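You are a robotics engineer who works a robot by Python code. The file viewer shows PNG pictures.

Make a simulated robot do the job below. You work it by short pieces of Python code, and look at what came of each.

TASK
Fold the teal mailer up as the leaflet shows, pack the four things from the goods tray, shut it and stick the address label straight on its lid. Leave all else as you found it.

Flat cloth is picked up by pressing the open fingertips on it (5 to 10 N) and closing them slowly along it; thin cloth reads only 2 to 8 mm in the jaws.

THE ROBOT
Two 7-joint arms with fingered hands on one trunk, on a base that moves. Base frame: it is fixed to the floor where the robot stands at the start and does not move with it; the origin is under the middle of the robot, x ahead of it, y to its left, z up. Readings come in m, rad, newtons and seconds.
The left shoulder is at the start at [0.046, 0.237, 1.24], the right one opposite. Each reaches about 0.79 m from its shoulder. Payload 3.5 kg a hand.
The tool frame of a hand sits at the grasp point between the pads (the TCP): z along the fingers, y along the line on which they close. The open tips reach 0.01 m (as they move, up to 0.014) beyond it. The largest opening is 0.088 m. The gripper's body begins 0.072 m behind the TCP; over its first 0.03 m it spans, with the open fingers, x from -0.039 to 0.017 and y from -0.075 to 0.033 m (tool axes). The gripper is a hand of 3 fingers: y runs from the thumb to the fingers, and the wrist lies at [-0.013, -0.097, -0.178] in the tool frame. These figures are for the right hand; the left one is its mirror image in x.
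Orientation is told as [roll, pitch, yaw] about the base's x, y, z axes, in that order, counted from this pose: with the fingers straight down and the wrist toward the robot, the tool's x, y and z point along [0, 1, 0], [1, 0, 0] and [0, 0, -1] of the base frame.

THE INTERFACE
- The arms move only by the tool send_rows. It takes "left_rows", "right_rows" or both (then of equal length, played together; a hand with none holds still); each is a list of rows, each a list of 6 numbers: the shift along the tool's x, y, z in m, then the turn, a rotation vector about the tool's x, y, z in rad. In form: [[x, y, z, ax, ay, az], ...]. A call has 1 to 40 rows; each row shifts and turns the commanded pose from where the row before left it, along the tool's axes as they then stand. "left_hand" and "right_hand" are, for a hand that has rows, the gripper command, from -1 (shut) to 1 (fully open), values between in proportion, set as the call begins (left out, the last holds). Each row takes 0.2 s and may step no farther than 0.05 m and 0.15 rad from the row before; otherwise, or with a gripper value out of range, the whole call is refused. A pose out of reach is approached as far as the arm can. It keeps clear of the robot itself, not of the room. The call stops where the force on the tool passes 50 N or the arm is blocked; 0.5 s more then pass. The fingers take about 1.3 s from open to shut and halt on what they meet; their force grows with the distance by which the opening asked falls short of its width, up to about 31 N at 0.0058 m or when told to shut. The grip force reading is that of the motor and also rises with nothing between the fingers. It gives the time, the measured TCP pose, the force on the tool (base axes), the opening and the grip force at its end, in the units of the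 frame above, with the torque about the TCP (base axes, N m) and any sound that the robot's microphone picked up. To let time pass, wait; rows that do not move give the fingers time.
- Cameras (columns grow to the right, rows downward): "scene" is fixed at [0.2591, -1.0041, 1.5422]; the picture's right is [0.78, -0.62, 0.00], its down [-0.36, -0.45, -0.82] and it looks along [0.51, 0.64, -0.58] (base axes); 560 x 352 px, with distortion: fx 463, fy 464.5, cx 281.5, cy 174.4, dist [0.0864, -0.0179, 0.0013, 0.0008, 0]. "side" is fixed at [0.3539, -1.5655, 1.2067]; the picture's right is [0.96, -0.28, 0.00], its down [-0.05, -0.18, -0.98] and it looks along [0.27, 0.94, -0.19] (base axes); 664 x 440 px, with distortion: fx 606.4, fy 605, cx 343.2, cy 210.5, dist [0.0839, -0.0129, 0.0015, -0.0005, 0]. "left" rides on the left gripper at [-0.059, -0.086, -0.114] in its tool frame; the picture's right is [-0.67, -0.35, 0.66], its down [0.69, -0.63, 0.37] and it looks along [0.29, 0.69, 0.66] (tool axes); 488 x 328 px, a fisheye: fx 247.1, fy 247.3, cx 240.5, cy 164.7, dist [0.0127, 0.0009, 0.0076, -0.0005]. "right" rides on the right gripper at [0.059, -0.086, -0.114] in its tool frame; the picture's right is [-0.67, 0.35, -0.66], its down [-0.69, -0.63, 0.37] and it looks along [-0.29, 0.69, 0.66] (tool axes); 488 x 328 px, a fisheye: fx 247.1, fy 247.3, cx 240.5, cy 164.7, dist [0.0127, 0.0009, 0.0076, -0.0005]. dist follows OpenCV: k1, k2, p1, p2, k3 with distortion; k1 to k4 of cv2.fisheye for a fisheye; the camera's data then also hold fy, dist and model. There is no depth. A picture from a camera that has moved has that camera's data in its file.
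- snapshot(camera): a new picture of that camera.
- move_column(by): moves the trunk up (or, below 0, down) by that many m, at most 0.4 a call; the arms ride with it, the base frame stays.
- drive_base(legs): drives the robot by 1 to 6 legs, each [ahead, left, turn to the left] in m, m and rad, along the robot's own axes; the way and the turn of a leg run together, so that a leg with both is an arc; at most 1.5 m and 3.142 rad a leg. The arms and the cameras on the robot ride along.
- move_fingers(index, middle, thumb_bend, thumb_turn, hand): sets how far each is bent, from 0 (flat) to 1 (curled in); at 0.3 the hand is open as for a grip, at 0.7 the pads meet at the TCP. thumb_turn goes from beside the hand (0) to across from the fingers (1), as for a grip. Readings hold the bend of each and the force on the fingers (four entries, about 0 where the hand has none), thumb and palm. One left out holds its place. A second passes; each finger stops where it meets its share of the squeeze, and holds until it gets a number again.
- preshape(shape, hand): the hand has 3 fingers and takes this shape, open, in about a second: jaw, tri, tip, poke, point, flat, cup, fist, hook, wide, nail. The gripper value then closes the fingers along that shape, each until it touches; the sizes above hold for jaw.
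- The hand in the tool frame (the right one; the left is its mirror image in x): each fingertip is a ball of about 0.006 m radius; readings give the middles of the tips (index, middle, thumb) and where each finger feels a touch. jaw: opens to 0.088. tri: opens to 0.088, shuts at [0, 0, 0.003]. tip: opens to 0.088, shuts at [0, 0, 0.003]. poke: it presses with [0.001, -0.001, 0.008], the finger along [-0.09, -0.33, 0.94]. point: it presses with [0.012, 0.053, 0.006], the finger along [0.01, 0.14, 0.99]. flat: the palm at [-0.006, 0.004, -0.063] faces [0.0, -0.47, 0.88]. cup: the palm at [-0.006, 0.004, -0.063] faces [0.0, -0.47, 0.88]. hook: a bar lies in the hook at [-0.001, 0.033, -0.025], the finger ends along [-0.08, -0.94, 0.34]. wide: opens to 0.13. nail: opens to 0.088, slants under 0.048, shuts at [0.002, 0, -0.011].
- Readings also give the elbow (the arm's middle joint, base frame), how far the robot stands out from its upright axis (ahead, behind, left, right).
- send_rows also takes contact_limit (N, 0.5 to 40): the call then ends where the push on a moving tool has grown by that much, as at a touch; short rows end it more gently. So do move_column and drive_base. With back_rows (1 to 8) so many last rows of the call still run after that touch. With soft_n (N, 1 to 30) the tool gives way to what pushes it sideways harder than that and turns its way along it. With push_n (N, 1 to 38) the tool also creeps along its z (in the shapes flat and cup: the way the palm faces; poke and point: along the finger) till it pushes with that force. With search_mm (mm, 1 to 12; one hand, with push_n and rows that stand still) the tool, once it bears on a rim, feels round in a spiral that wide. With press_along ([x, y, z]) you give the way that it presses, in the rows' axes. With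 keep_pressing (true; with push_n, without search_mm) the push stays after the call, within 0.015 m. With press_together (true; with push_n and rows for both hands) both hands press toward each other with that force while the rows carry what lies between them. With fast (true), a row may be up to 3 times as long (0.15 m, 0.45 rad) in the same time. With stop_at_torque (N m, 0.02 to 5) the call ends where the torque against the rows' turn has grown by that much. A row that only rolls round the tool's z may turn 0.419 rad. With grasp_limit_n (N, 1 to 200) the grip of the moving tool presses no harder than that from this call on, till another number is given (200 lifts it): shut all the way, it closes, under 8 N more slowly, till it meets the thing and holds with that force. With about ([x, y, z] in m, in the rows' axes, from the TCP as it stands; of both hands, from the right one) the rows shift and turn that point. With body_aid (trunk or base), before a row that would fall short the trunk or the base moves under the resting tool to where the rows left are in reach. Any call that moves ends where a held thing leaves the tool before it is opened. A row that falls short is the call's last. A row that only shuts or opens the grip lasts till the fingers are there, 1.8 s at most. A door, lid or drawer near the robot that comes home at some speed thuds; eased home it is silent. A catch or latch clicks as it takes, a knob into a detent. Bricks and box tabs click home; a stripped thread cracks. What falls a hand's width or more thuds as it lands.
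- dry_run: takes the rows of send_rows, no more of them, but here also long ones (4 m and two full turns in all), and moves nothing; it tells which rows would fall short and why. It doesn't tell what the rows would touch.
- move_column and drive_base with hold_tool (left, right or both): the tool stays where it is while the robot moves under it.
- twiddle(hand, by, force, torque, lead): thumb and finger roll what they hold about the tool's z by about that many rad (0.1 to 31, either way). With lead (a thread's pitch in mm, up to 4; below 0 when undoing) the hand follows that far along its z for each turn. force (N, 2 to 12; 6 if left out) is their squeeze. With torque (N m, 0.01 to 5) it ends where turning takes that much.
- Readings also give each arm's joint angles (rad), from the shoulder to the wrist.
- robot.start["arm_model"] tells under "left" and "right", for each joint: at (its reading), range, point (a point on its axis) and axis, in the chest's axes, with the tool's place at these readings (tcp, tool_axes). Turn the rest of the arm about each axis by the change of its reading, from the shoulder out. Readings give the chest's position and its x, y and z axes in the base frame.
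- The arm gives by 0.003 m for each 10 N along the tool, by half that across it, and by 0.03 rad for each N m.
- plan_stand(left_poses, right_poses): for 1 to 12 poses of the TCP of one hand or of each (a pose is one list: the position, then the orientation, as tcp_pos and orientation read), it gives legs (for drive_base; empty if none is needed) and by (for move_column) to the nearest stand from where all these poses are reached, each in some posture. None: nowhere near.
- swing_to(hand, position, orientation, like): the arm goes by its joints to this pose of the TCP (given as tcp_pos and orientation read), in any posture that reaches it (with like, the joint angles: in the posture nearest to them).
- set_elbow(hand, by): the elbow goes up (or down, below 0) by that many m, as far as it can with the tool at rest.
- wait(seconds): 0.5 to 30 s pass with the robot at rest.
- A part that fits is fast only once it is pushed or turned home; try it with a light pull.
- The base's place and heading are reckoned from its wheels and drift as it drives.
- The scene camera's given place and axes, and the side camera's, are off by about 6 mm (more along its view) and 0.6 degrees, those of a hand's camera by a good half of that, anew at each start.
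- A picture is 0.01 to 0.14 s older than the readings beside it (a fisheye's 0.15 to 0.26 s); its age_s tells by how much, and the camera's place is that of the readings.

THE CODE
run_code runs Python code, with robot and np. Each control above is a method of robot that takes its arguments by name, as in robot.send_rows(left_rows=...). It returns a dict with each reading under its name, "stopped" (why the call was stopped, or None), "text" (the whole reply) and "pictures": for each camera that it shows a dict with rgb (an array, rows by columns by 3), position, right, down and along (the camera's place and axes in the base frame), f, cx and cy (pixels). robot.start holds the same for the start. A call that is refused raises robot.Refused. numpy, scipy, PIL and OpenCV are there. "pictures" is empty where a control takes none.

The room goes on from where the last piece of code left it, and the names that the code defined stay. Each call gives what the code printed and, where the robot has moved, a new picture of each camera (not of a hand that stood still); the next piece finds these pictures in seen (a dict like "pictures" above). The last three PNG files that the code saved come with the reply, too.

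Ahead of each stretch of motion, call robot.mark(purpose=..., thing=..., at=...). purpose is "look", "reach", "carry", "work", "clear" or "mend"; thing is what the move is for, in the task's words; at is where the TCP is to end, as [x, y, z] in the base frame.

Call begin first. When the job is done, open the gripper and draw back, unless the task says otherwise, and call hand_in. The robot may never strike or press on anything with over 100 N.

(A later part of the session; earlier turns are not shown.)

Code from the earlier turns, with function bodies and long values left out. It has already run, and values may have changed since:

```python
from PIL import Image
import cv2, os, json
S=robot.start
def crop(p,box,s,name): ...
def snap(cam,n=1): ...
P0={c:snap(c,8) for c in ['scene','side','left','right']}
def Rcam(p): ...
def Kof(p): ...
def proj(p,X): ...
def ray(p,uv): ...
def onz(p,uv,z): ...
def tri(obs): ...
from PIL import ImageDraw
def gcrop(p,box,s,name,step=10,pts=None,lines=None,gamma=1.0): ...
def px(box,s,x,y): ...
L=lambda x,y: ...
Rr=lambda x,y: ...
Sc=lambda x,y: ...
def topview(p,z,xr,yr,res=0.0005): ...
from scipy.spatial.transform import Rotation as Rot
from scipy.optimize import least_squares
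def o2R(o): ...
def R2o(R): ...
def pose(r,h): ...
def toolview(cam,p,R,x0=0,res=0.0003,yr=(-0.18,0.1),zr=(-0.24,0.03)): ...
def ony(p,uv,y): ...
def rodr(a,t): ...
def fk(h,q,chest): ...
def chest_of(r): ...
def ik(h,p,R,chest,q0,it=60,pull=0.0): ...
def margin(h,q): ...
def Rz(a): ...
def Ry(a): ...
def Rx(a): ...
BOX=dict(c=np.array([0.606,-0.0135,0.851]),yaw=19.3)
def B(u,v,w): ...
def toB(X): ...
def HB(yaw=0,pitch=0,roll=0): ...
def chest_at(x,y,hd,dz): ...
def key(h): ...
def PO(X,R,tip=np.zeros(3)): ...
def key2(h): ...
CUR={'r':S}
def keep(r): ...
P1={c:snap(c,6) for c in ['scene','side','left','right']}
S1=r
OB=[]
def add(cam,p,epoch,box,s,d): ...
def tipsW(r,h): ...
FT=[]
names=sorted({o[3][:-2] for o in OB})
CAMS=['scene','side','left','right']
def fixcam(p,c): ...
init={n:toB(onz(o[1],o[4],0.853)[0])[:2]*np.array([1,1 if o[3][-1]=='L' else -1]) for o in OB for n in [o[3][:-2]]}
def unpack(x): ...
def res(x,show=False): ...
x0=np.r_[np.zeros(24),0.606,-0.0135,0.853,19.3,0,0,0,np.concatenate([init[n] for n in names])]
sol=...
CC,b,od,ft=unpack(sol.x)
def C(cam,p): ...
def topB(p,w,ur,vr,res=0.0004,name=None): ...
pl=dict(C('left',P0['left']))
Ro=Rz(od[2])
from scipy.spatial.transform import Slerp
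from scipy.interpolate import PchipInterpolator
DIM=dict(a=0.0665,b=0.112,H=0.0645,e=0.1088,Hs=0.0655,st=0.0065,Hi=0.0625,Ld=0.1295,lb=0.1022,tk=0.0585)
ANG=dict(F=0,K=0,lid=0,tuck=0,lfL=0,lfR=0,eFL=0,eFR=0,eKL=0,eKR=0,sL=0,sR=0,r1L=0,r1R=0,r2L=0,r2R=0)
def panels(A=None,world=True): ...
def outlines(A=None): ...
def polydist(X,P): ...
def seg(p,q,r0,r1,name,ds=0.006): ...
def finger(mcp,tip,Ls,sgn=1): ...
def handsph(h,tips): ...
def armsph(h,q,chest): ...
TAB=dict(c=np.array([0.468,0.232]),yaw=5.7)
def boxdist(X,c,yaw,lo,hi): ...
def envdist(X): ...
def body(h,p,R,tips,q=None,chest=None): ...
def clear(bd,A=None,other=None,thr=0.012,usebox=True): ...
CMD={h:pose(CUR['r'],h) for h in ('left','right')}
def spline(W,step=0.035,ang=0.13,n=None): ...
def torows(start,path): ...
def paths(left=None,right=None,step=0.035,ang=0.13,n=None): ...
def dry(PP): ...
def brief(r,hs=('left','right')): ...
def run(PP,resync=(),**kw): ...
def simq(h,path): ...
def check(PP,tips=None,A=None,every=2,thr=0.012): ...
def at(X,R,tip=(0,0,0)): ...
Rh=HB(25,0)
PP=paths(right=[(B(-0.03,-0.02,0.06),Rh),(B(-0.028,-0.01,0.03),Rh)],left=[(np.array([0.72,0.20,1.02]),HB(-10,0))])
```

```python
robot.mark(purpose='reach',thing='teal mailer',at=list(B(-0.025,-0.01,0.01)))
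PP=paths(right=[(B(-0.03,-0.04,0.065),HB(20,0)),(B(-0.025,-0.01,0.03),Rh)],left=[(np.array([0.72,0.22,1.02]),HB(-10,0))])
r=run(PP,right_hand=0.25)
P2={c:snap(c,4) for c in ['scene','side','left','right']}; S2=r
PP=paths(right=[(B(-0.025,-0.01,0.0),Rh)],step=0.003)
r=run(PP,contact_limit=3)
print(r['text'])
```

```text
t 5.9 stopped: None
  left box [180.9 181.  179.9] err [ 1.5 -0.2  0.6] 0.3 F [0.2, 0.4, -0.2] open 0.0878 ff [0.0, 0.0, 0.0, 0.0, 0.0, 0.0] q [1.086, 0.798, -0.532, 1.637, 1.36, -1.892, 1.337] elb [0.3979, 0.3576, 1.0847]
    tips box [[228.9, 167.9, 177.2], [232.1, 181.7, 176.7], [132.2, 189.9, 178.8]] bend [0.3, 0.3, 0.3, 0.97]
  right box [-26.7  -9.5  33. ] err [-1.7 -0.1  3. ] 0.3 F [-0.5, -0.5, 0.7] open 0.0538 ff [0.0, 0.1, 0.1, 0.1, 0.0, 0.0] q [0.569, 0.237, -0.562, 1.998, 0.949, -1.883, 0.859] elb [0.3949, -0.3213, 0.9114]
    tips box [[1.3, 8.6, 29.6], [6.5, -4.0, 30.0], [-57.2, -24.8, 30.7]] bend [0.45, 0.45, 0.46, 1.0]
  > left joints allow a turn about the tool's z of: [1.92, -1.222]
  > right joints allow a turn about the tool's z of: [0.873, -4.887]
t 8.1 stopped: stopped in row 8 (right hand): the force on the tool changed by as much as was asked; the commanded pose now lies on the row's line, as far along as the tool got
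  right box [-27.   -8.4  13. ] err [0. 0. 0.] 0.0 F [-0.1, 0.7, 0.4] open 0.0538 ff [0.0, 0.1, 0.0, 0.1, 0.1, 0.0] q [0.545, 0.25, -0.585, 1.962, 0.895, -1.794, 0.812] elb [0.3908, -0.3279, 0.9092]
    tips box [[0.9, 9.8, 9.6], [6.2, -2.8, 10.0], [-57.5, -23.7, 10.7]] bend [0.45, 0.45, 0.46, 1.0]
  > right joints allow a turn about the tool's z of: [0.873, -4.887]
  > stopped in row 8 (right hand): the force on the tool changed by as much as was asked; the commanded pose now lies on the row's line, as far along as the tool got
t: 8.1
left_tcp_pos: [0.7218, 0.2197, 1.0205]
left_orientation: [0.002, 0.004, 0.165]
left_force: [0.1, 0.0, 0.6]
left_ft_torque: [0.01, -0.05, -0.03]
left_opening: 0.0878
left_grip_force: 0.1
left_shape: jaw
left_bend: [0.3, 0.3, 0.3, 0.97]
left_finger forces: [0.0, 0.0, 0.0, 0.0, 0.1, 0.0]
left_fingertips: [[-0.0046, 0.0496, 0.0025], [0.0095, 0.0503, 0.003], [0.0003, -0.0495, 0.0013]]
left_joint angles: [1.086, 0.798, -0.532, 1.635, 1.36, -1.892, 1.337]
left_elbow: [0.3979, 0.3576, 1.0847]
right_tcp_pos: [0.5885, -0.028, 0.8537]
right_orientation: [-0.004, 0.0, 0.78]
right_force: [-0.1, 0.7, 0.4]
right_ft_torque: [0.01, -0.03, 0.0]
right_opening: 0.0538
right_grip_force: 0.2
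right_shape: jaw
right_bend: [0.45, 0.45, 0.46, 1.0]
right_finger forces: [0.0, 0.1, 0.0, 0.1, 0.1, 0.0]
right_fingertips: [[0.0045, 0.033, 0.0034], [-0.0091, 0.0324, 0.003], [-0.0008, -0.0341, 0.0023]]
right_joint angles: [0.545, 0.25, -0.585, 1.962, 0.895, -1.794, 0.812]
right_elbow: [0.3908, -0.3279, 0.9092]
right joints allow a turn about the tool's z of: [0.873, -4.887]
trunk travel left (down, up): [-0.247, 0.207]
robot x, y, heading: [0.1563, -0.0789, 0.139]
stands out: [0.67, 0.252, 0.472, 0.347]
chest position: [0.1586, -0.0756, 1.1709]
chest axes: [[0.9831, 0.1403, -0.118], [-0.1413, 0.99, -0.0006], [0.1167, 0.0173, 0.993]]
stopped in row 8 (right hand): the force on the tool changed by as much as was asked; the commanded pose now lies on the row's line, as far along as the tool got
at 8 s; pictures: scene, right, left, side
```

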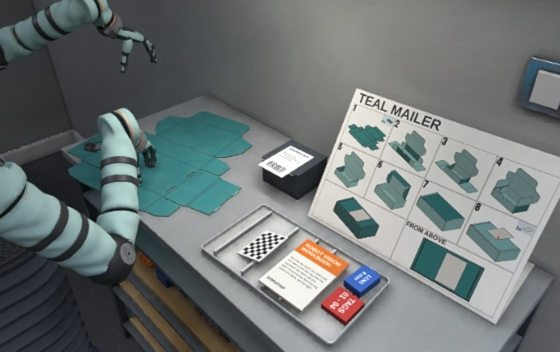

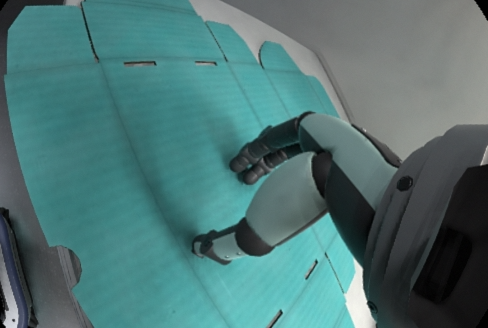

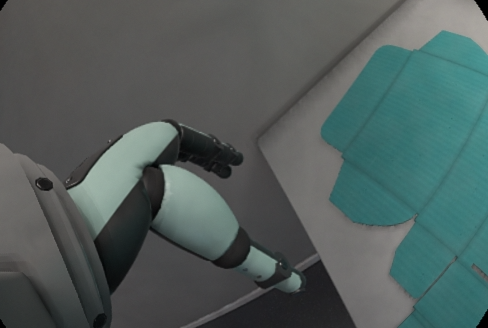

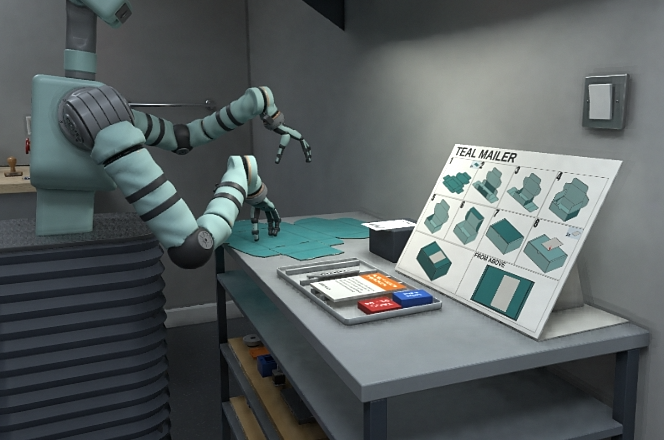

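```python
P3={c:snap(c,4) for c in ['scene','side','left','right']}; S3=r
for nm,P_,r_ in [('0',P0,S),('1',P1,S1),('2',P2,S2),('3',P3,S3)]:
    for h in ['left','right']:
        p,R=pose(r_,h); c=P_[h]; pp,RR,_,_=fk(h,r_[h+'_joint angles'],chest_of(r_))
        print(nm,h,'cam in tool(read)',(R.T@(c['position']-p)*1000).round(1),'cam in tool(fk)',(RR.T@(c['position']-pp)*1000).round(1),'fk-read',((pp-p)*1000).round(1),Rot.from_matrix(Rcam(c)@R).as_rotvec().round(4),Rot.from_matrix(Rcam(c)@RR).as_rotvec().round(4))
gcrop(C('right',P3['right']),(0,0,400,328),3.5,'a.png',20,lines=outlines(),pts=tipsW(S3,'right'))
gcrop(C('left',P3['left']),(240,0,488,328),3.5,'b.png',20,lines=outlines())
```

```text
0 left cam in tool(read) [ -59.5  -85.6 -113.6] cam in tool(fk) [ -59.1  -82.  -111.7] fk-read [-3.3 -0.4  2.2] [0.7267 0.8166 2.2829] [0.7251 0.8141 2.2853]
0 right cam in tool(read) [  57.1  -86.5 -116.2] cam in tool(fk) [  58.   -83.5 -113.4] fk-read [-2.5 -1.   3.2] [ 0.7246 -0.8198 -2.2832] [ 0.7227 -0.8144 -2.283 ]
1 left cam in tool(read) [ -58.9  -85.4 -114.3] cam in tool(fk) [ -57.8  -82.  -111.3] fk-read [-3.2 -1.5  3.1] [0.7257 0.8143 2.2862] [0.7252 0.8132 2.2843]
1 right cam in tool(read) [  59.2  -87.2 -114.8] cam in tool(fk) [  59.4  -82.6 -112.3] fk-read [-3.9 -0.7  3.1] [ 0.727  -0.8209 -2.2827] [ 0.7248 -0.8149 -2.2835]
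2 left cam in tool(read) [ -59.4  -87.3 -114.1] cam in tool(fk) [ -58.1  -82.4 -111.3] fk-read [-4.1 -2.   3.2] [0.7273 0.8187 2.2832] [0.7249 0.8128 2.2848]
2 right cam in tool(read) [  58.8  -87.3 -114.1] cam in tool(fk) [  56.8  -83.4 -112.5] fk-read [-3.9 -1.5  1.8] [ 0.7279 -0.8161 -2.2861] [ 0.7249 -0.8141 -2.2841]
3 left cam in tool(read) [ -59.3  -87.3 -114.1] cam in tool(fk) [ -58.6  -82.8 -111.6] fk-read [-4.  -1.3  2.8] [0.7272 0.8185 2.2834] [0.7245 0.8144 2.2832]
3 right cam in tool(read) [  56.2  -84.3 -114.7] cam in tool(fk) [  56.9  -81.4 -113. ] fk-read [-1.3 -2.9  1.9] [ 0.7281 -0.8175 -2.2845] [ 0.7235 -0.8179 -2.2834]
at 8 s; pictures: a.png, b.png
```

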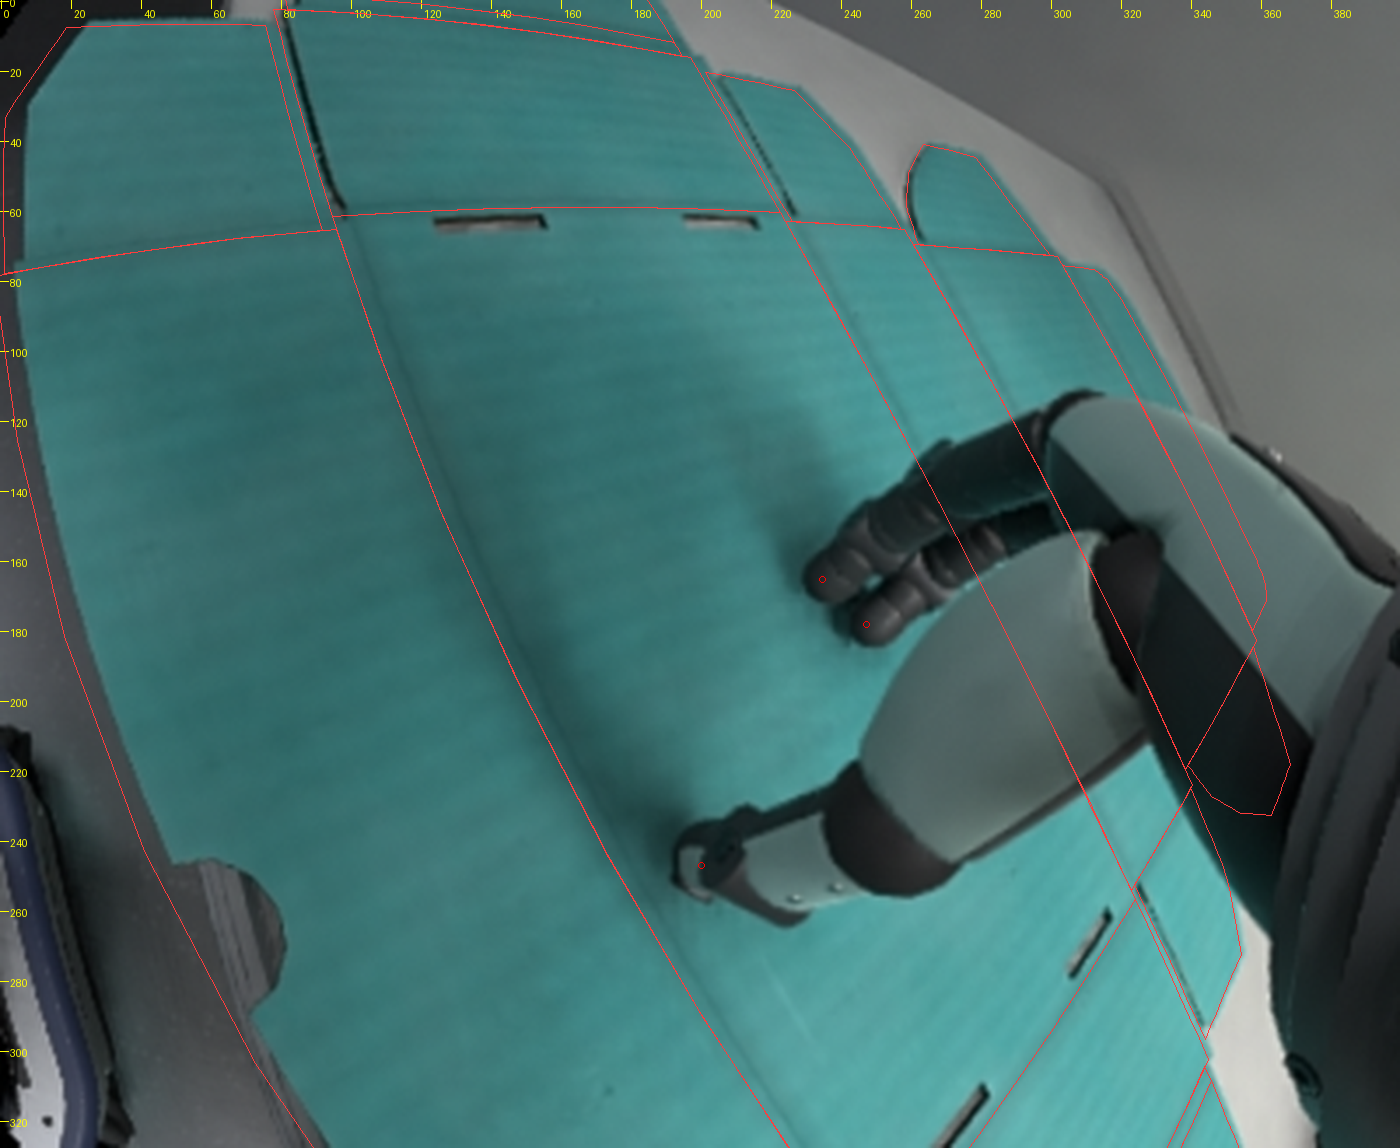

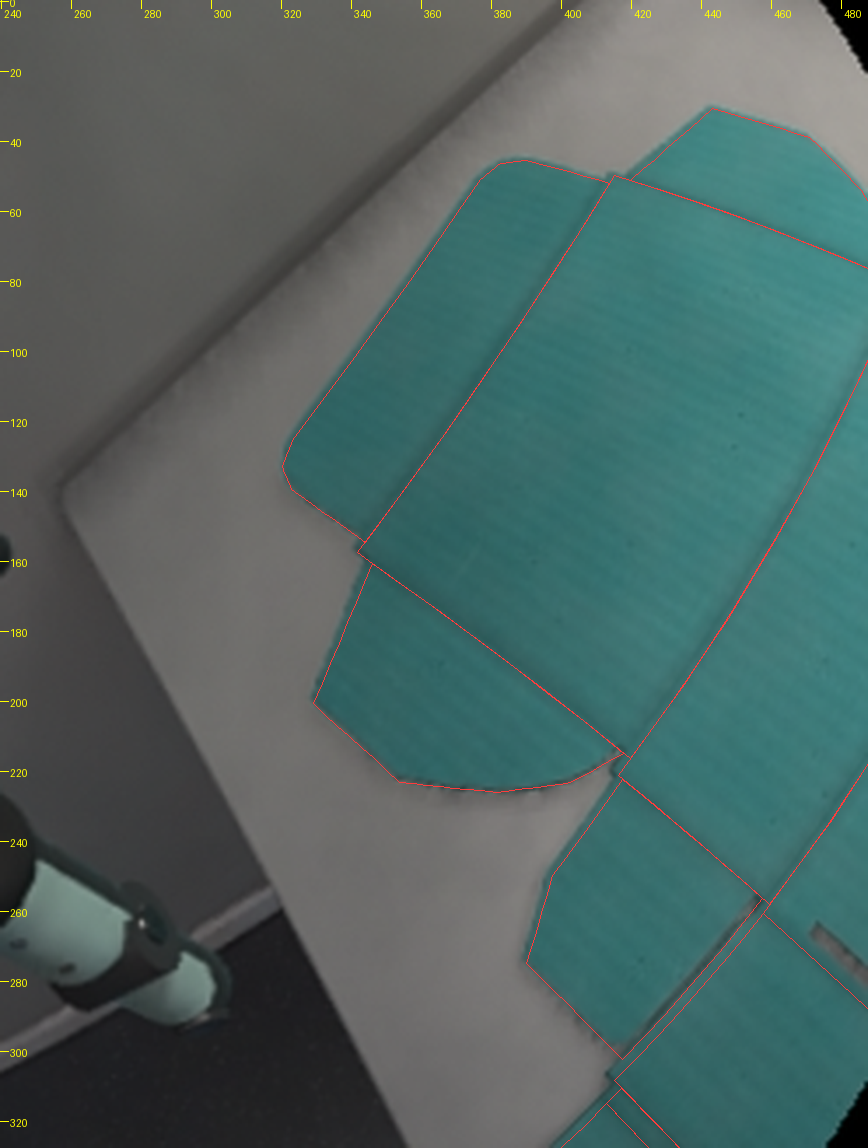

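```python
MOUNT={'right':(np.array([0.0588,-0.0863,-0.1143]),Rot.from_rotvec([0.7268,-0.8178,-2.2842]).as_matrix()),'left':(np.array([-0.0588,-0.0863,-0.1143]),Rot.from_rotvec([0.7268,0.8178,2.2842]).as_matrix())}
def campose(h,c):
    R=Rot.from_matrix(Rcam(c)).as_matrix().T@MOUNT[h][1]; return c['position']-R@MOUNT[h][0],R
def pose0(r,h): return np.array(r[h+'_tcp_pos'],float),o2R(r[h+'_orientation'])
def pose(r,h):
    if '_p'+h not in r:
        c=r.get('pictures',{}).get(h)
        if c is None and r is CUR['r']: c=robot.snapshot(camera=h)['pictures'][h]
        r['_p'+h]=campose(h,c) if c is not None else pose0(r,h)
    return r['_p'+h]
def brief(r,hs=('left','right')):
    print('t',r['t'],'stopped:',r['stopped'])
    for h in hs:
        p,R=pose(r,h); print(' ',h,'box',(toB(p)*1000).round(1),'err',((p-CMD[h][0])@Rz(BOX['yaw'])*1000).round(1),round(np.degrees(Rot.from_matrix(R@CMD[h][1].T).magnitude()),1),'Fbox',(np.array(r[h+'_force'])@Rz(BOX['yaw'])).round(1),'open',r[h+'_opening'],'ff',r[h+'_finger forces'],'q',r[h+'_joint angles'],'elb',r[h+'_elbow'])
        print('    tips box',(toB(tipsW(r,h))*1000).round(1).tolist(),'bend',r[h+'_bend'])
    known=('left_','right_','t:','trunk travel','robot x','stands out','chest','left joints allow','right joints allow','stopped in')
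    for l in r['text'].split('\n'):
        if not l.startswith(known) or ('touch' in l and not l.startswith('stopped')): print('  >',l)
for h in ('left','right'): CMD[h]=pose(CUR['r'],h); print(h,toB(CMD[h][0]))
d=Rz(5.7)@np.array([0,0.085,0]); p,R=CMD['right']
robot.mark(purpose='carry',thing='teal mailer',at=list(p+d))
s=np.array([0,0,0,0,.04,.14,.3,.5,.7,.86,.96,1,1])
PP={'right':[(p+d*x,R) for x in s]}
r=run(PP,resync=('right',),push_n=5,keep_pressing=True)
```

```text
left [0.18016037 0.18049073 0.1796515 ]
right [-0.02405395 -0.01000409  0.01349411]
t 11.2 stopped: None
  right box [-6.3 72.7 11.8] err [0. 0. 0.] 0.0 Fbox [-1.2 -0.5  4.6] open 0.0547 ff [0.0, 4.1, 0.0, 0.1, 0.1, 0.0] q [0.658, 0.059, -0.688, 1.761, 0.754, -1.759, 0.885] elb [0.4033, -0.2608, 0.9178]
    tips box [[22.5, 91.1, 8.9], [28.6, 79.4, 9.2], [-36.6, 57.8, 10.0]] bend [0.45, 0.44, 0.46, 0.99]
  > right_touch: [-, [-0.0071, 0.0341, 0.0099], -]
at 11 s; pictures: scene, right, side
```

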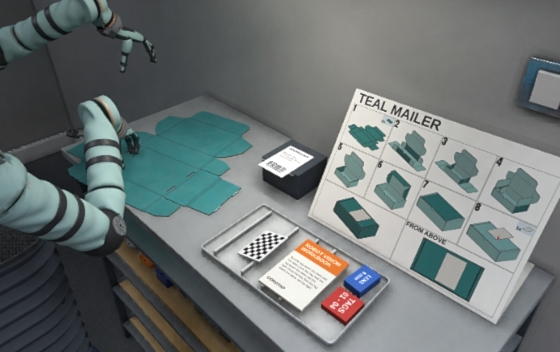

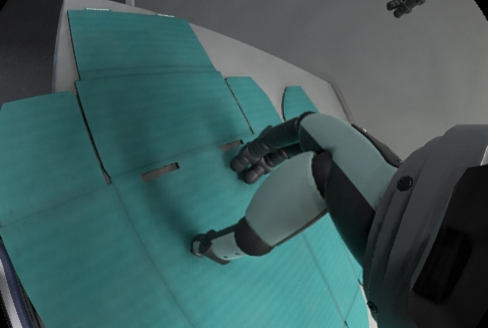

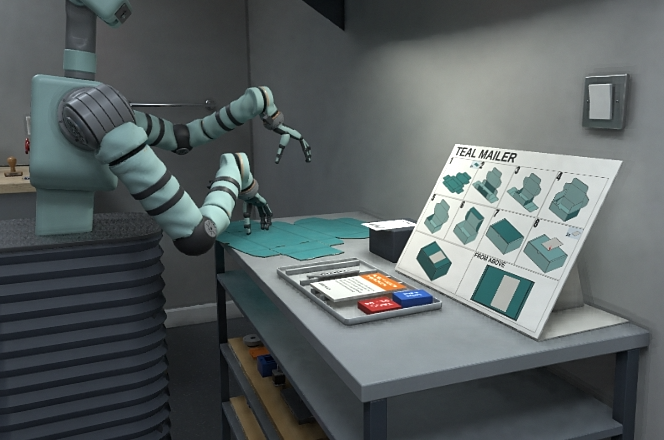

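```python
Rf=HB(25,8)
tipF=np.array([-0.005,0.089,-0.016])
tgt=at(B(0.0,-0.015,0.05),Rf,tipF)
robot.mark(purpose='mend',thing='teal mailer',at=list(tgt[0]))
p,R=CMD['right']
PP=paths(right=[(p+np.array([-0.004,-0.012,0.016]),R),tgt],step=0.03)
print(toB(tgt[0])); check(PP,every=1)
r=run(PP)
r=keep(robot.preshape(shape='flat',hand='right')); brief(r,('right',)); print(r['right_fingertips'])
```

```text
[-0.08400763 -0.04865651  0.04654212]
0 right m0.49 e0.000 
1 right m0.53 e0.000 
2 right m0.55 e0.000 
3 right m0.48 e0.000 
4 right m0.41 e0.000 
5 right m0.34 e0.000 
t 12.8 stopped: None
  right box [-82.5 -49.   46.8] err [ 1.5 -0.3  0.2] 0.3 Fbox [-0.7 -0.2 -0.2] open 0.0537 ff [0.1, 0.0, 0.1, 0.0, 0.0, 0.1] q [0.569, 0.393, -0.56, 2.18, 1.281, -2.173, 1.129] elb [0.4048, -0.3685, 0.9208]
    tips box [[-55.7, -30.6, 38.9], [-48.3, -42.7, 39.3], [-112.8, -63.8, 49.7]] bend [0.45, 0.45, 0.46, 0.99]
t 13.7 stopped: None
  right box [-83.8 -49.1  47.9] err [ 0.2 -0.5  1.4] 0.4 Fbox [-0.1 -0.3 -0.1] open 0.0809 ff [0.0, 0.1, 0.0, 0.0, 0.0, 0.0] q [0.572, 0.393, -0.56, 2.178, 1.285, -2.176, 1.133] elb [0.4066, -0.3654, 0.9244]
    tips box [[-14.8, -5.9, 54.6], [-0.5, -20.0, 49.9], [-54.3, 7.0, 78.6]] bend [0.03, 0.02, 0.34, 0.14]
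[[0.0102, 0.0791, -0.0181], [-0.0087, 0.0867, -0.0145], [0.0386, 0.0456, -0.0373]]
at 14 s; pictures: scene, right, side
```

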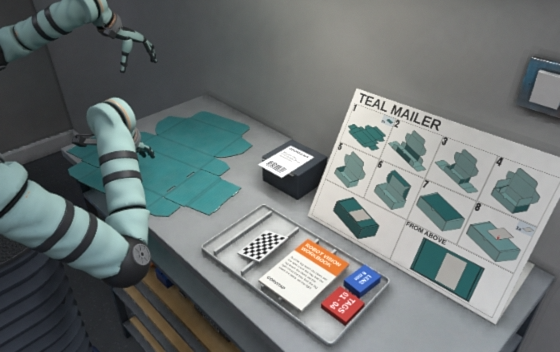

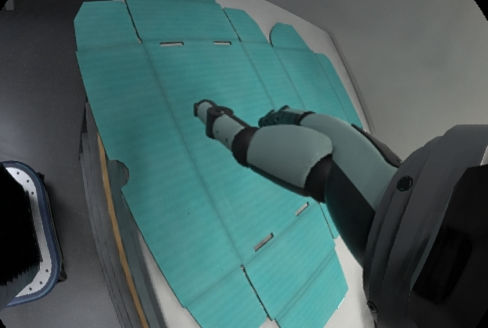

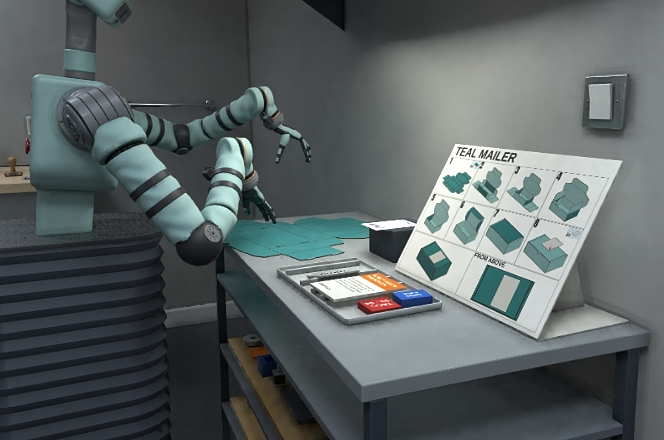

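```python
Rf=HB(25,8,-13); T=np.array(r['right_fingertips']); print((T@Rf.T)[:,2])
mid=T[:2].mean(0); tgt=at(B(-0.005,-0.015,0.013),Rf,mid)
robot.mark(purpose='reach',thing='teal mailer',at=list(tgt[0]))
PP=paths(right=[at(B(-0.005,-0.015,0.022),Rf,mid),tgt],step=0.015)
r=run(PP)
def down(R): return [float(x) for x in R.T@np.array([0,0,-1.])]
p,R=CMD['right']
robot.mark(purpose='carry',thing='teal mailer',at=list(p+d))
s=np.array([0,0,0,0,0,.04,.14,.3,.5,.7,.86,.96,1,1])
PP={'right':[(p+d*x,R) for x in s]}
r=run(PP,resync=('right',),push_n=5,keep_pressing=True,press_along=down(R))
```

```text
[0.0041837  0.00386259 0.02104541]
t 14.7 stopped: None
  right box [-80.  -56.4   7.3] err [-0.4 -1.8 -1.7] 0.5 Fbox [ 0.1 -0.3  0.2] open 0.0001 ff [0.0, 0.1, 0.1, 0.0, 0.1, 0.0] q [0.55, 0.398, -0.726, 2.14, 0.984, -2.108, 1.03] elb [0.3972, -0.3681, 0.919]
    tips box [[-10.7, -8.2, 13.5], [4.0, -23.0, 11.2], [-51.4, 2.9, 30.6]] bend [0.0, 0.01, 0.7, 0.0]
t 18.0 stopped: None
  right box [-58.3  27.7   0. ] err [0. 0. 0.] 0.0 Fbox [ 0.  -0.8  1.9] open 0.0807 ff [2.0, 0.3, 0.0, 0.0, 0.1, 0.1] q [0.646, 0.175, -0.84, 1.93, 0.855, -2.103, 1.094] elb [0.4056, -0.2927, 0.9162]
    tips box [[11.3, 74.6, 7.9], [25.3, 65.7, 8.2], [-29.9, 86.9, 23.9]] bend [0.0, 0.0, 0.7, 0.0]
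  > right_touch: [[0.0103, 0.0815, -0.0165], [-0.004, 0.0915, -0.015], -]
at 18 s; pictures: scene, right, side
```

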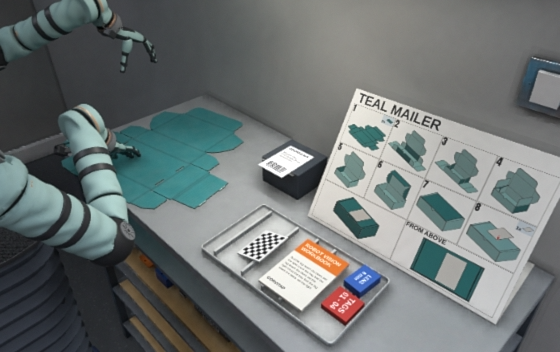

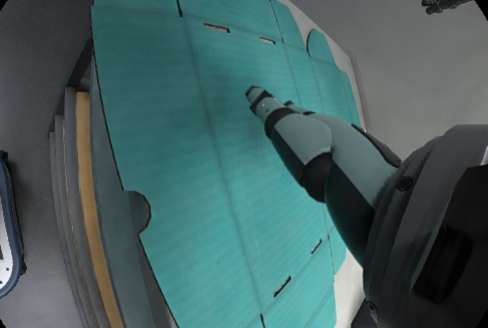

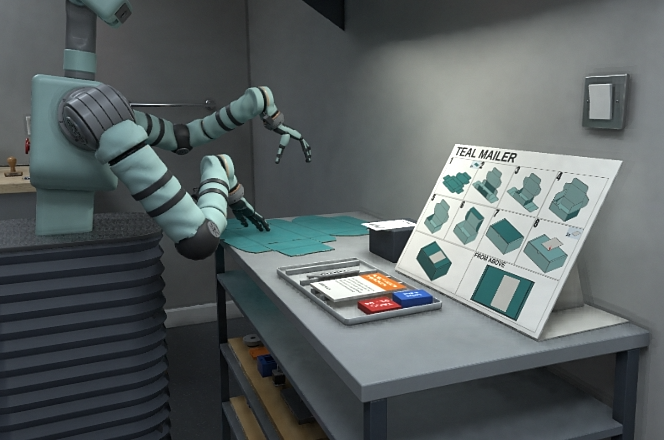

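```python
from scipy.ndimage import map_coordinates, gaussian_filter
def look(n=3,cams=('scene','side','left','right')):
    global V
    V={c:C(c,snap(c,n)) for c in cams}; return V
def tealness(rgb):
    a=rgb.astype(float)+4; return gaussian_filter(((a[...,1]+a[...,2])/2-a[...,0])/((a[...,1]+a[...,2])/2+a[...,0]),0.6)
def occl(p,X):
    # points hidden by the robot
    r=CUR['r']; ch=chest_of(r); hid=np.zeros(len(X),bool); o=p['position']; D=X-o; Ln=np.linalg.norm(D,axis=1); D=D/Ln[:,None]
    for h in ('left','right'):
        Sx,Sr,Sn=body(h,*pose(r,h),r[h+'_fingertips'],np.array(r[h+'_joint angles']),ch); k=np.linalg.norm(Sx-o,axis=1)>Sr+0.018; Sx,Sr=Sx[k],Sr[k]
        t=D@(Sx-o).T; d2=((Sx-o)**2).sum(1)[None]-t**2; hid|=((d2<(Sr+0.005)**2)&(t>0)&(t<Ln[:,None])).any(1)
    return hid
def edgepts(A,ds=0.006):
    out=[]
    for k,P in panels(A).items():
        for i in range(len(P)):
            p,q=P[i],P[(i+1)%len(P)]; n=int(np.linalg.norm(q-p)/ds)
            for t in (np.arange(n)+.5)/max(n,1): out.append((k,i,t))
    return out
def evalpts(E,A,off=0):
    PN=panels(A); return np.array([PN[k][i]+(PN[k][(i+1)%len(PN[k])]-PN[k][i])*(t+off) for k,i,t in E])
def silmask(p,A,s=3):
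    H,W=p['rgb'].shape[:2]; m=np.zeros((H*s,W*s),np.uint8)
    for P in panels(A).values():
        Q=np.concatenate([np.linspace(P[i],P[(i+1)%len(P)],10) for i in range(len(P))])
        if p['model']=='fisheye' or (((Q-p['position'])@p['along'])>0.05).all(): cv2.fillPoly(m,[np.round((proj(p,Q)+.5)*s-.5).astype(np.int32)],1)
    return cv2.morphologyEx(m,cv2.MORPH_CLOSE,np.ones((3*s,3*s),np.uint8))
def fit(free=(),posefit=True,cams=None,rng=(10,5,3),A=None,verbose=True):
    A={**ANG,**(A or {})}; cams=cams or list(V); TN={c:tealness(V[c]['rgb']) for c in cams}
    for R_ in rng:
        E=edgepts(A); X=evalpts(E,A); X2=evalpts(E,A,0.01); M=[]
        for c in cams:
            p=V[c]; H,W=TN[c].shape; uv=proj(p,X); tg=proj(p,X2)-uv; tg/=np.linalg.norm(tg,axis=1)[:,None]+1e-12; nr=np.c_[-tg[:,1],tg[:,0]]; m=silmask(p,A)
            ins=lambda q:map_coordinates(m,[(q[:,1]+.5)*3-.5,(q[:,0]+.5)*3-.5],order=0,mode='nearest')>0
            a,b_=ins(uv+1.5*nr),ins(uv-1.5*nr); nr[a&~b_]*=-1
            ok=(a!=b_)&(uv[:,0]>R_+2)&(uv[:,0]<W-R_-3)&(uv[:,1]>R_+2)&(uv[:,1]<H-R_-3)&~occl(p,X)
            Rr_=R_ if p['model']=='fisheye' else max(2,R_*0.6); ts=np.arange(-Rr_,Rr_+.01,.25); idx=[];tar=[]
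            for j in np.where(ok)[0]:
                q=uv[j]+ts[:,None]*nr[j]; f=map_coordinates(TN[c],[q[:,1],q[:,0]],order=1); g=f[:-4]-f[4:]; i=g.argmax()
                if g[i]>0.06 and 0<i<len(g)-1: idx.append(j); tar.append(uv[j]+nr[j]*ts[i+2])
            if idx: M.append((c,np.array(idx),np.array(tar),nr[idx]))
        c0,y0=BOX['c'].copy(),BOX['yaw']; A0=dict(A)
        def f(x):
            if posefit: BOX['c']=c0+np.r_[x[:2]*1e-3,0]; BOX['yaw']=y0+x[2]*.3
            for i,k in enumerate(free): A[k]=A0[k]+x[3+i]
            X=evalpts(E,A); return np.concatenate([((proj(V[c],X[i])-t)*n).sum(1)*(0.6 if V[c]['model']=='fisheye' else 1) for c,i,t,n in M]+[x*0.02])
        s_=least_squares(f,np.zeros(3+len(free)),loss='soft_l1',f_scale=0.7,diff_step=None); e=f(s_.x)
    if verbose:
        sd=np.sqrt(np.diag(np.linalg.inv(s_.jac.T@s_.jac)))
        print('fit',BOX['c'].round(4),round(BOX['yaw'],2),{k:(round(A[k],1),round(sd[3+i],1)) for i,k in enumerate(free)},'n',[(c,len(i)) for c,i,_,_ in M],'rms',np.sqrt(np.mean(e**2)).round(2))
    ANG.update(A); return A
def autobox(p,X,pad=12):
    uv=proj(p,X); H,W=p['rgb'].shape[:2]; lo=np.clip(uv.min(0)-pad,0,[W-20,H-20]).astype(int); hi=np.clip(uv.max(0)+pad,lo+20,[W,H]).astype(int); return (lo[0],lo[1],hi[0],hi[1])
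def show(cam,name,over=True,box=None,size=1100,gamma=0.85,pts=None):
    p=V[cam]; box=box or autobox(p,np.concatenate(list(panels().values())),25); s=size/max(box[2]-box[0],box[3]-box[1])
    print(name,cam,tuple(int(x) for x in box),round(s,3)); return gcrop(p,box,s,name,20,lines=outlines() if over else None,gamma=gamma,pts=pts)
look(); BOX['c']=BOX['c']+d
fit(rng=(20,12,6,3))
show('left','a.png'); show('scene','b.png'); show('right','c.png')
```

```text
fit [0.6055 0.0313 0.8407] 16.98 {} n [('scene', 198), ('side', 178), ('left', 121), ('right', 106)] rms 0.51
a.png left (278, 18, 488, 328) 3.548
b.png scene (35, 82, 268, 233) 4.721
c.png right (64, 0, 392, 328) 3.354
at 18 s; pictures: a.png, b.png, c.png
```

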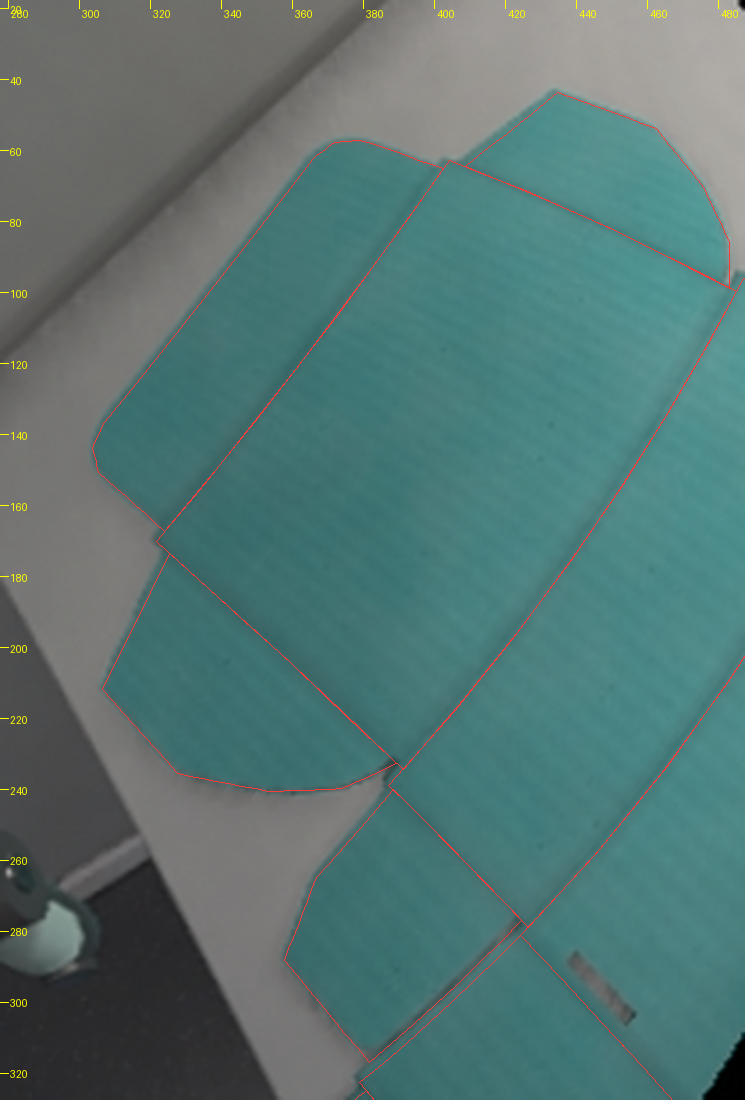

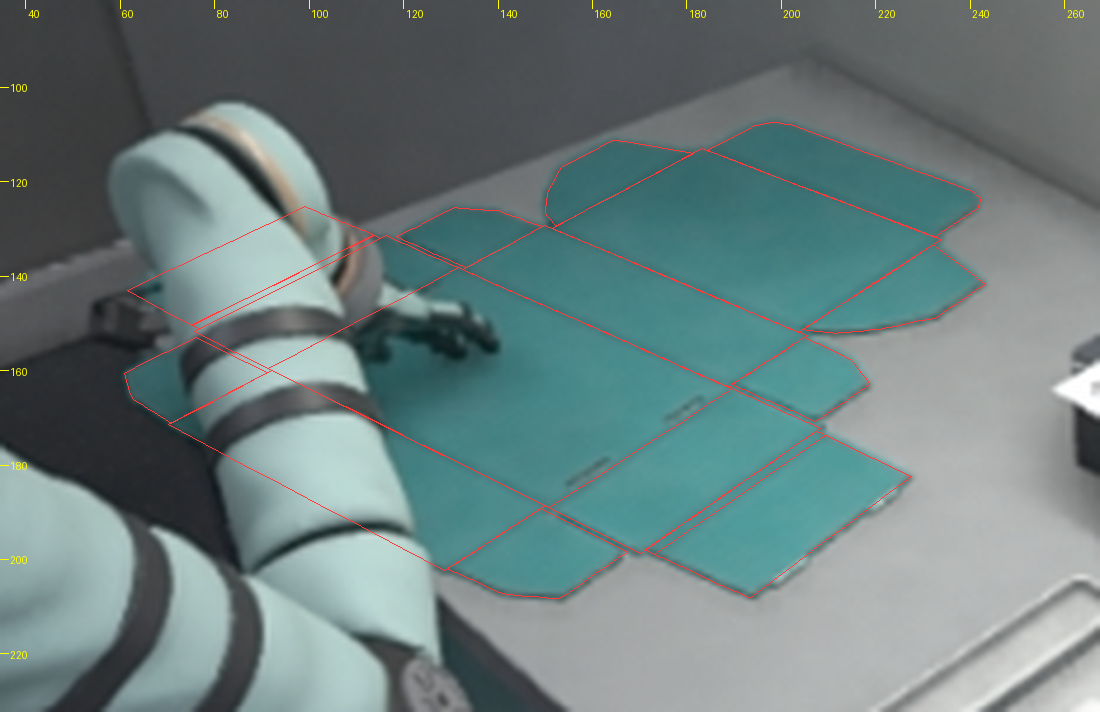

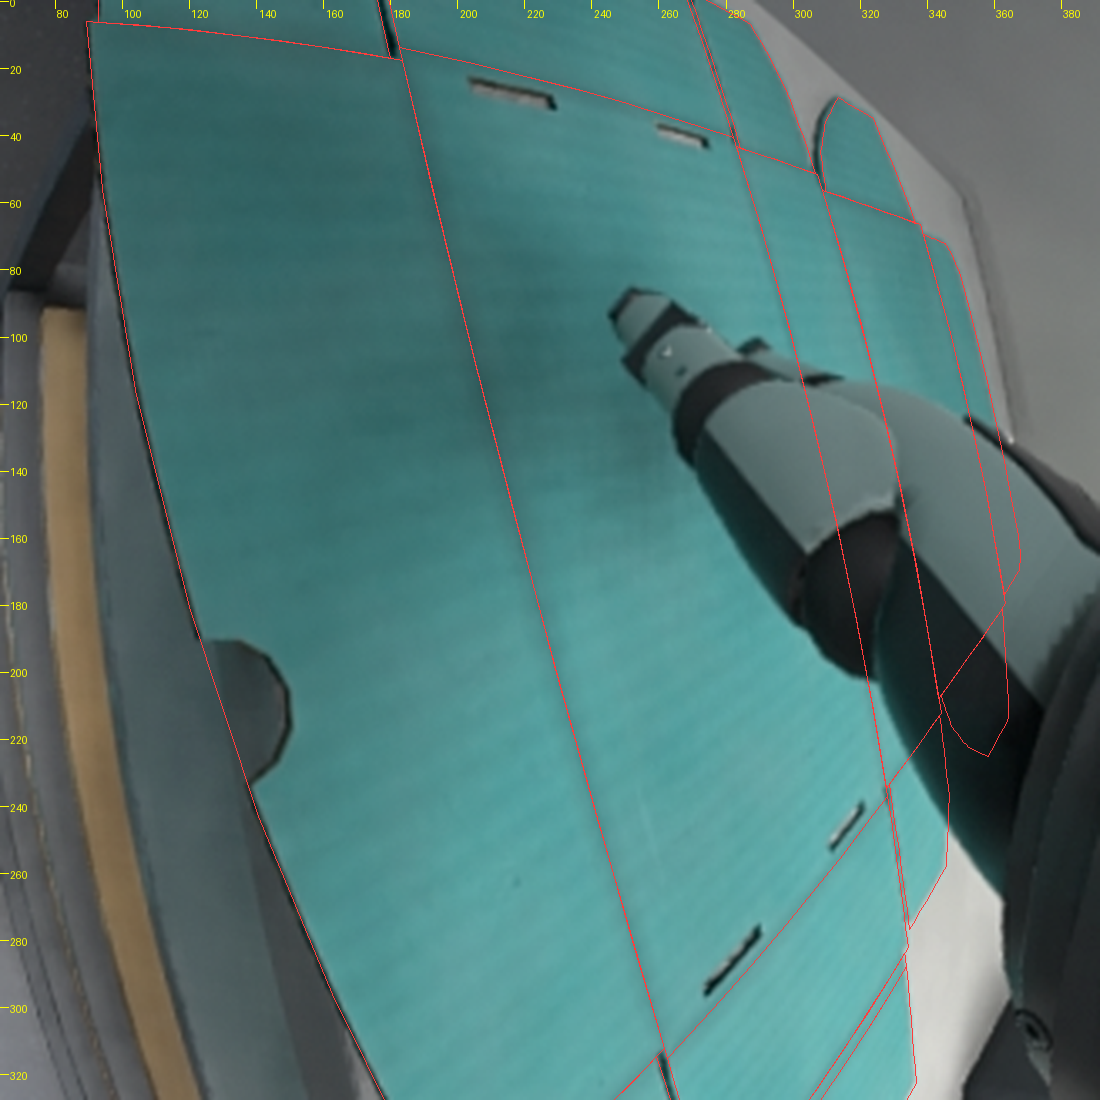

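```python
CMD['right']=campose('right',robot.snapshot(camera='right')['pictures']['right']); p,R=CMD['right']; print(toB(p))
d=Rz(5.7)@np.array([0,0.056,0])
robot.mark(purpose='carry',thing='teal mailer',at=list(p+d))
s=np.array([0,0,0,.05,.17,.36,.6,.8,.94,1,1])
r=run({'right':[(p+d*x,R) for x in s]},resync=('right',),push_n=6,keep_pressing=True,press_along=down(R))
look(); BOX['c']=BOX['c']+d
fit(rng=(20,12,6,3))
show('left','a.png')
print(toB(tipsW(r,'right')))
```

```text
[-6.64527330e-02 -1.70501801e-02  3.64547293e-06]
t 20.7 stopped: None
  right box [-56.4  37.5  -0.7] err [0. 0. 0.] 0.0 Fbox [-0.5 -1.5  5.4] open 0.0001 ff [2.0, 3.8, 0.0, 0.0, 0.1, 0.1] q [0.721, 0.035, -0.887, 1.761, 0.782, -2.063, 1.126] elb [0.4111, -0.2449, 0.924]
    tips box [[10.2, 89.7, 7.3], [27.7, 74.5, 6.4], [-30.4, 97.6, 23.7]] bend [0.0, 0.0, 0.7, 0.0]
  > right_touch: [[0.012, 0.0817, -0.0162], [-0.0079, 0.0897, -0.0127], -]
fit [0.6019 0.0533 0.8407] 15.82 {} n [('scene', 206), ('side', 185), ('left', 123), ('right', 107)] rms 0.55
a.png left (269, 26, 488, 328) 3.642
[[ 0.0058644   0.0677268   0.00728473]
 [ 0.02365474  0.05290825  0.00636042]
 [-0.03492021  0.0748212   0.02370714]]
at 21 s; pictures: scene, right, side, a.png
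```

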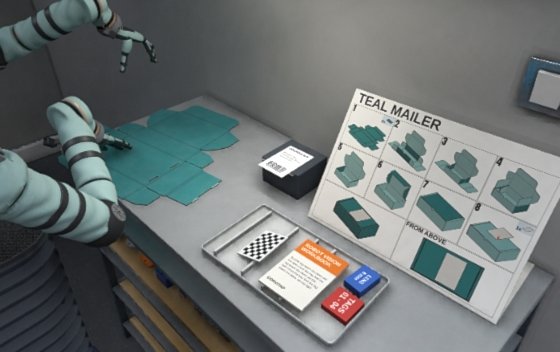

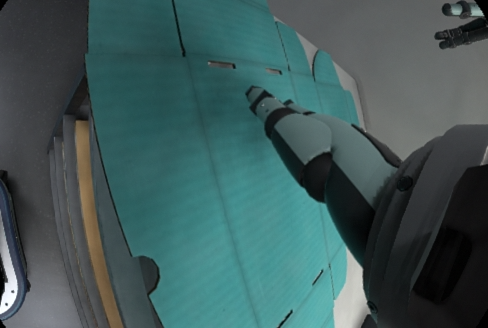

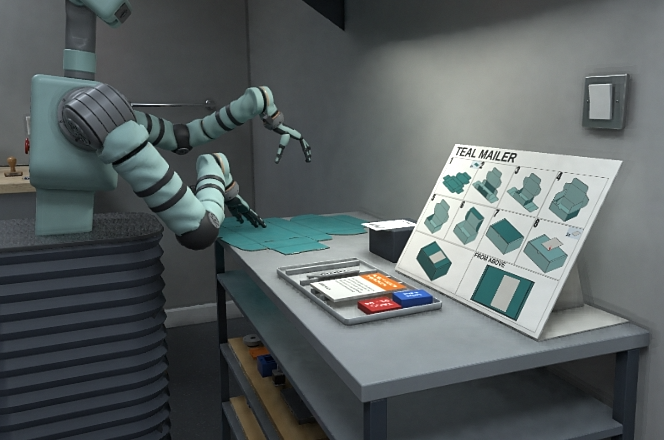

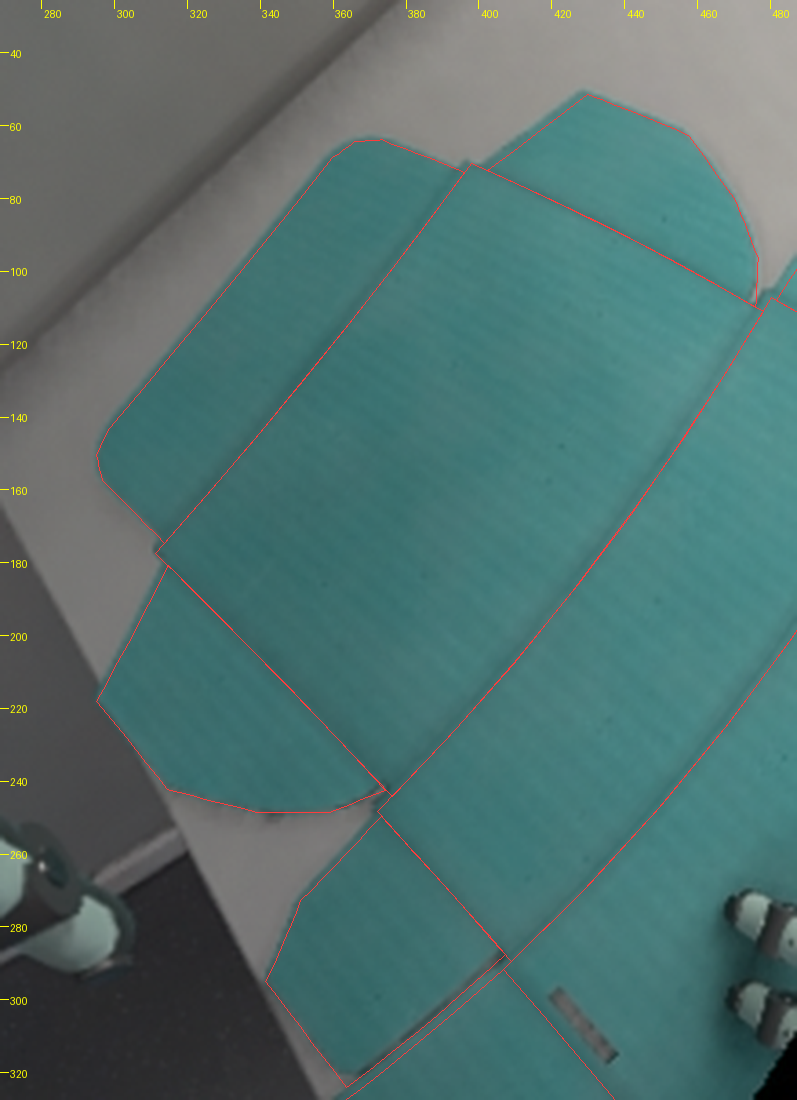

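```python
CMD['right']=campose('right',robot.snapshot(camera='right')['pictures']['right']); p,R=CMD['right']
d=Rz(5.7)@np.array([0,0.066,0])
robot.mark(purpose='carry',thing='teal mailer',at=list(p+d))
s=np.array([0,0,.04,.13,.28,.46,.64,.8,.92,.98,1,1])
r=run({'right':[(p+d*x,R) for x in s]},resync=('right',),push_n=10,keep_pressing=True,press_along=down(R))
look(); BOX['c']=BOX['c']+d*.5
fit(rng=(20,12,6,3))
show('left','a.png')
print(toB(tipsW(r,'right')))
def tab(X): return ((np.array(X)-np.r_[TAB['c'],BOX['c'][2]])@Rz(TAB['yaw'])).round(4)
print(tab(panels()['lfL']))
```

```text
t 23.4 stopped: None
  right box [-48.7  79.4  -1.3] err [0. 0. 0.] 0.0 Fbox [-1.3 -4.5 10.6] open 0.0001 ff [2.0, 8.6, 0.0, 0.1, 0.0, 0.0] q [0.827, -0.124, -0.929, 1.52, 0.702, -1.962, 1.145] elb [0.4126, -0.1891, 0.9484]
    tips box [[17.9, 130.8, 6.7], [32.7, 118.5, 5.9], [-24.1, 139.7, 23.9]] bend [0.0, 0.0, 0.7, 0.0]
  > right_touch: [[0.0111, 0.0808, -0.0154], [-0.0078, 0.0901, -0.0126], -]
fit [0.5933 0.1127 0.8407] 14.02 {} n [('scene', 205), ('side', 202), ('left', 91), ('right', 97)] rms 0.6
a.png left (241, 49, 488, 328) 3.943
[[ 0.00771387  0.07168111  0.00672452]
 [ 0.02289185  0.05984268  0.00586397]
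 [-0.03447433  0.07930029  0.02387572]]
[[ 0.2306 -0.0107  0.001 ]
 [ 0.3479  0.0065  0.001 ]
 [ 0.3226  0.0584  0.001 ]
 [ 0.2771  0.0517  0.001 ]
 [ 0.2511  0.0287  0.001 ]
 [ 0.2359  0.0083  0.001 ]]
at 23 s; pictures: scene, right, side, a.png
```

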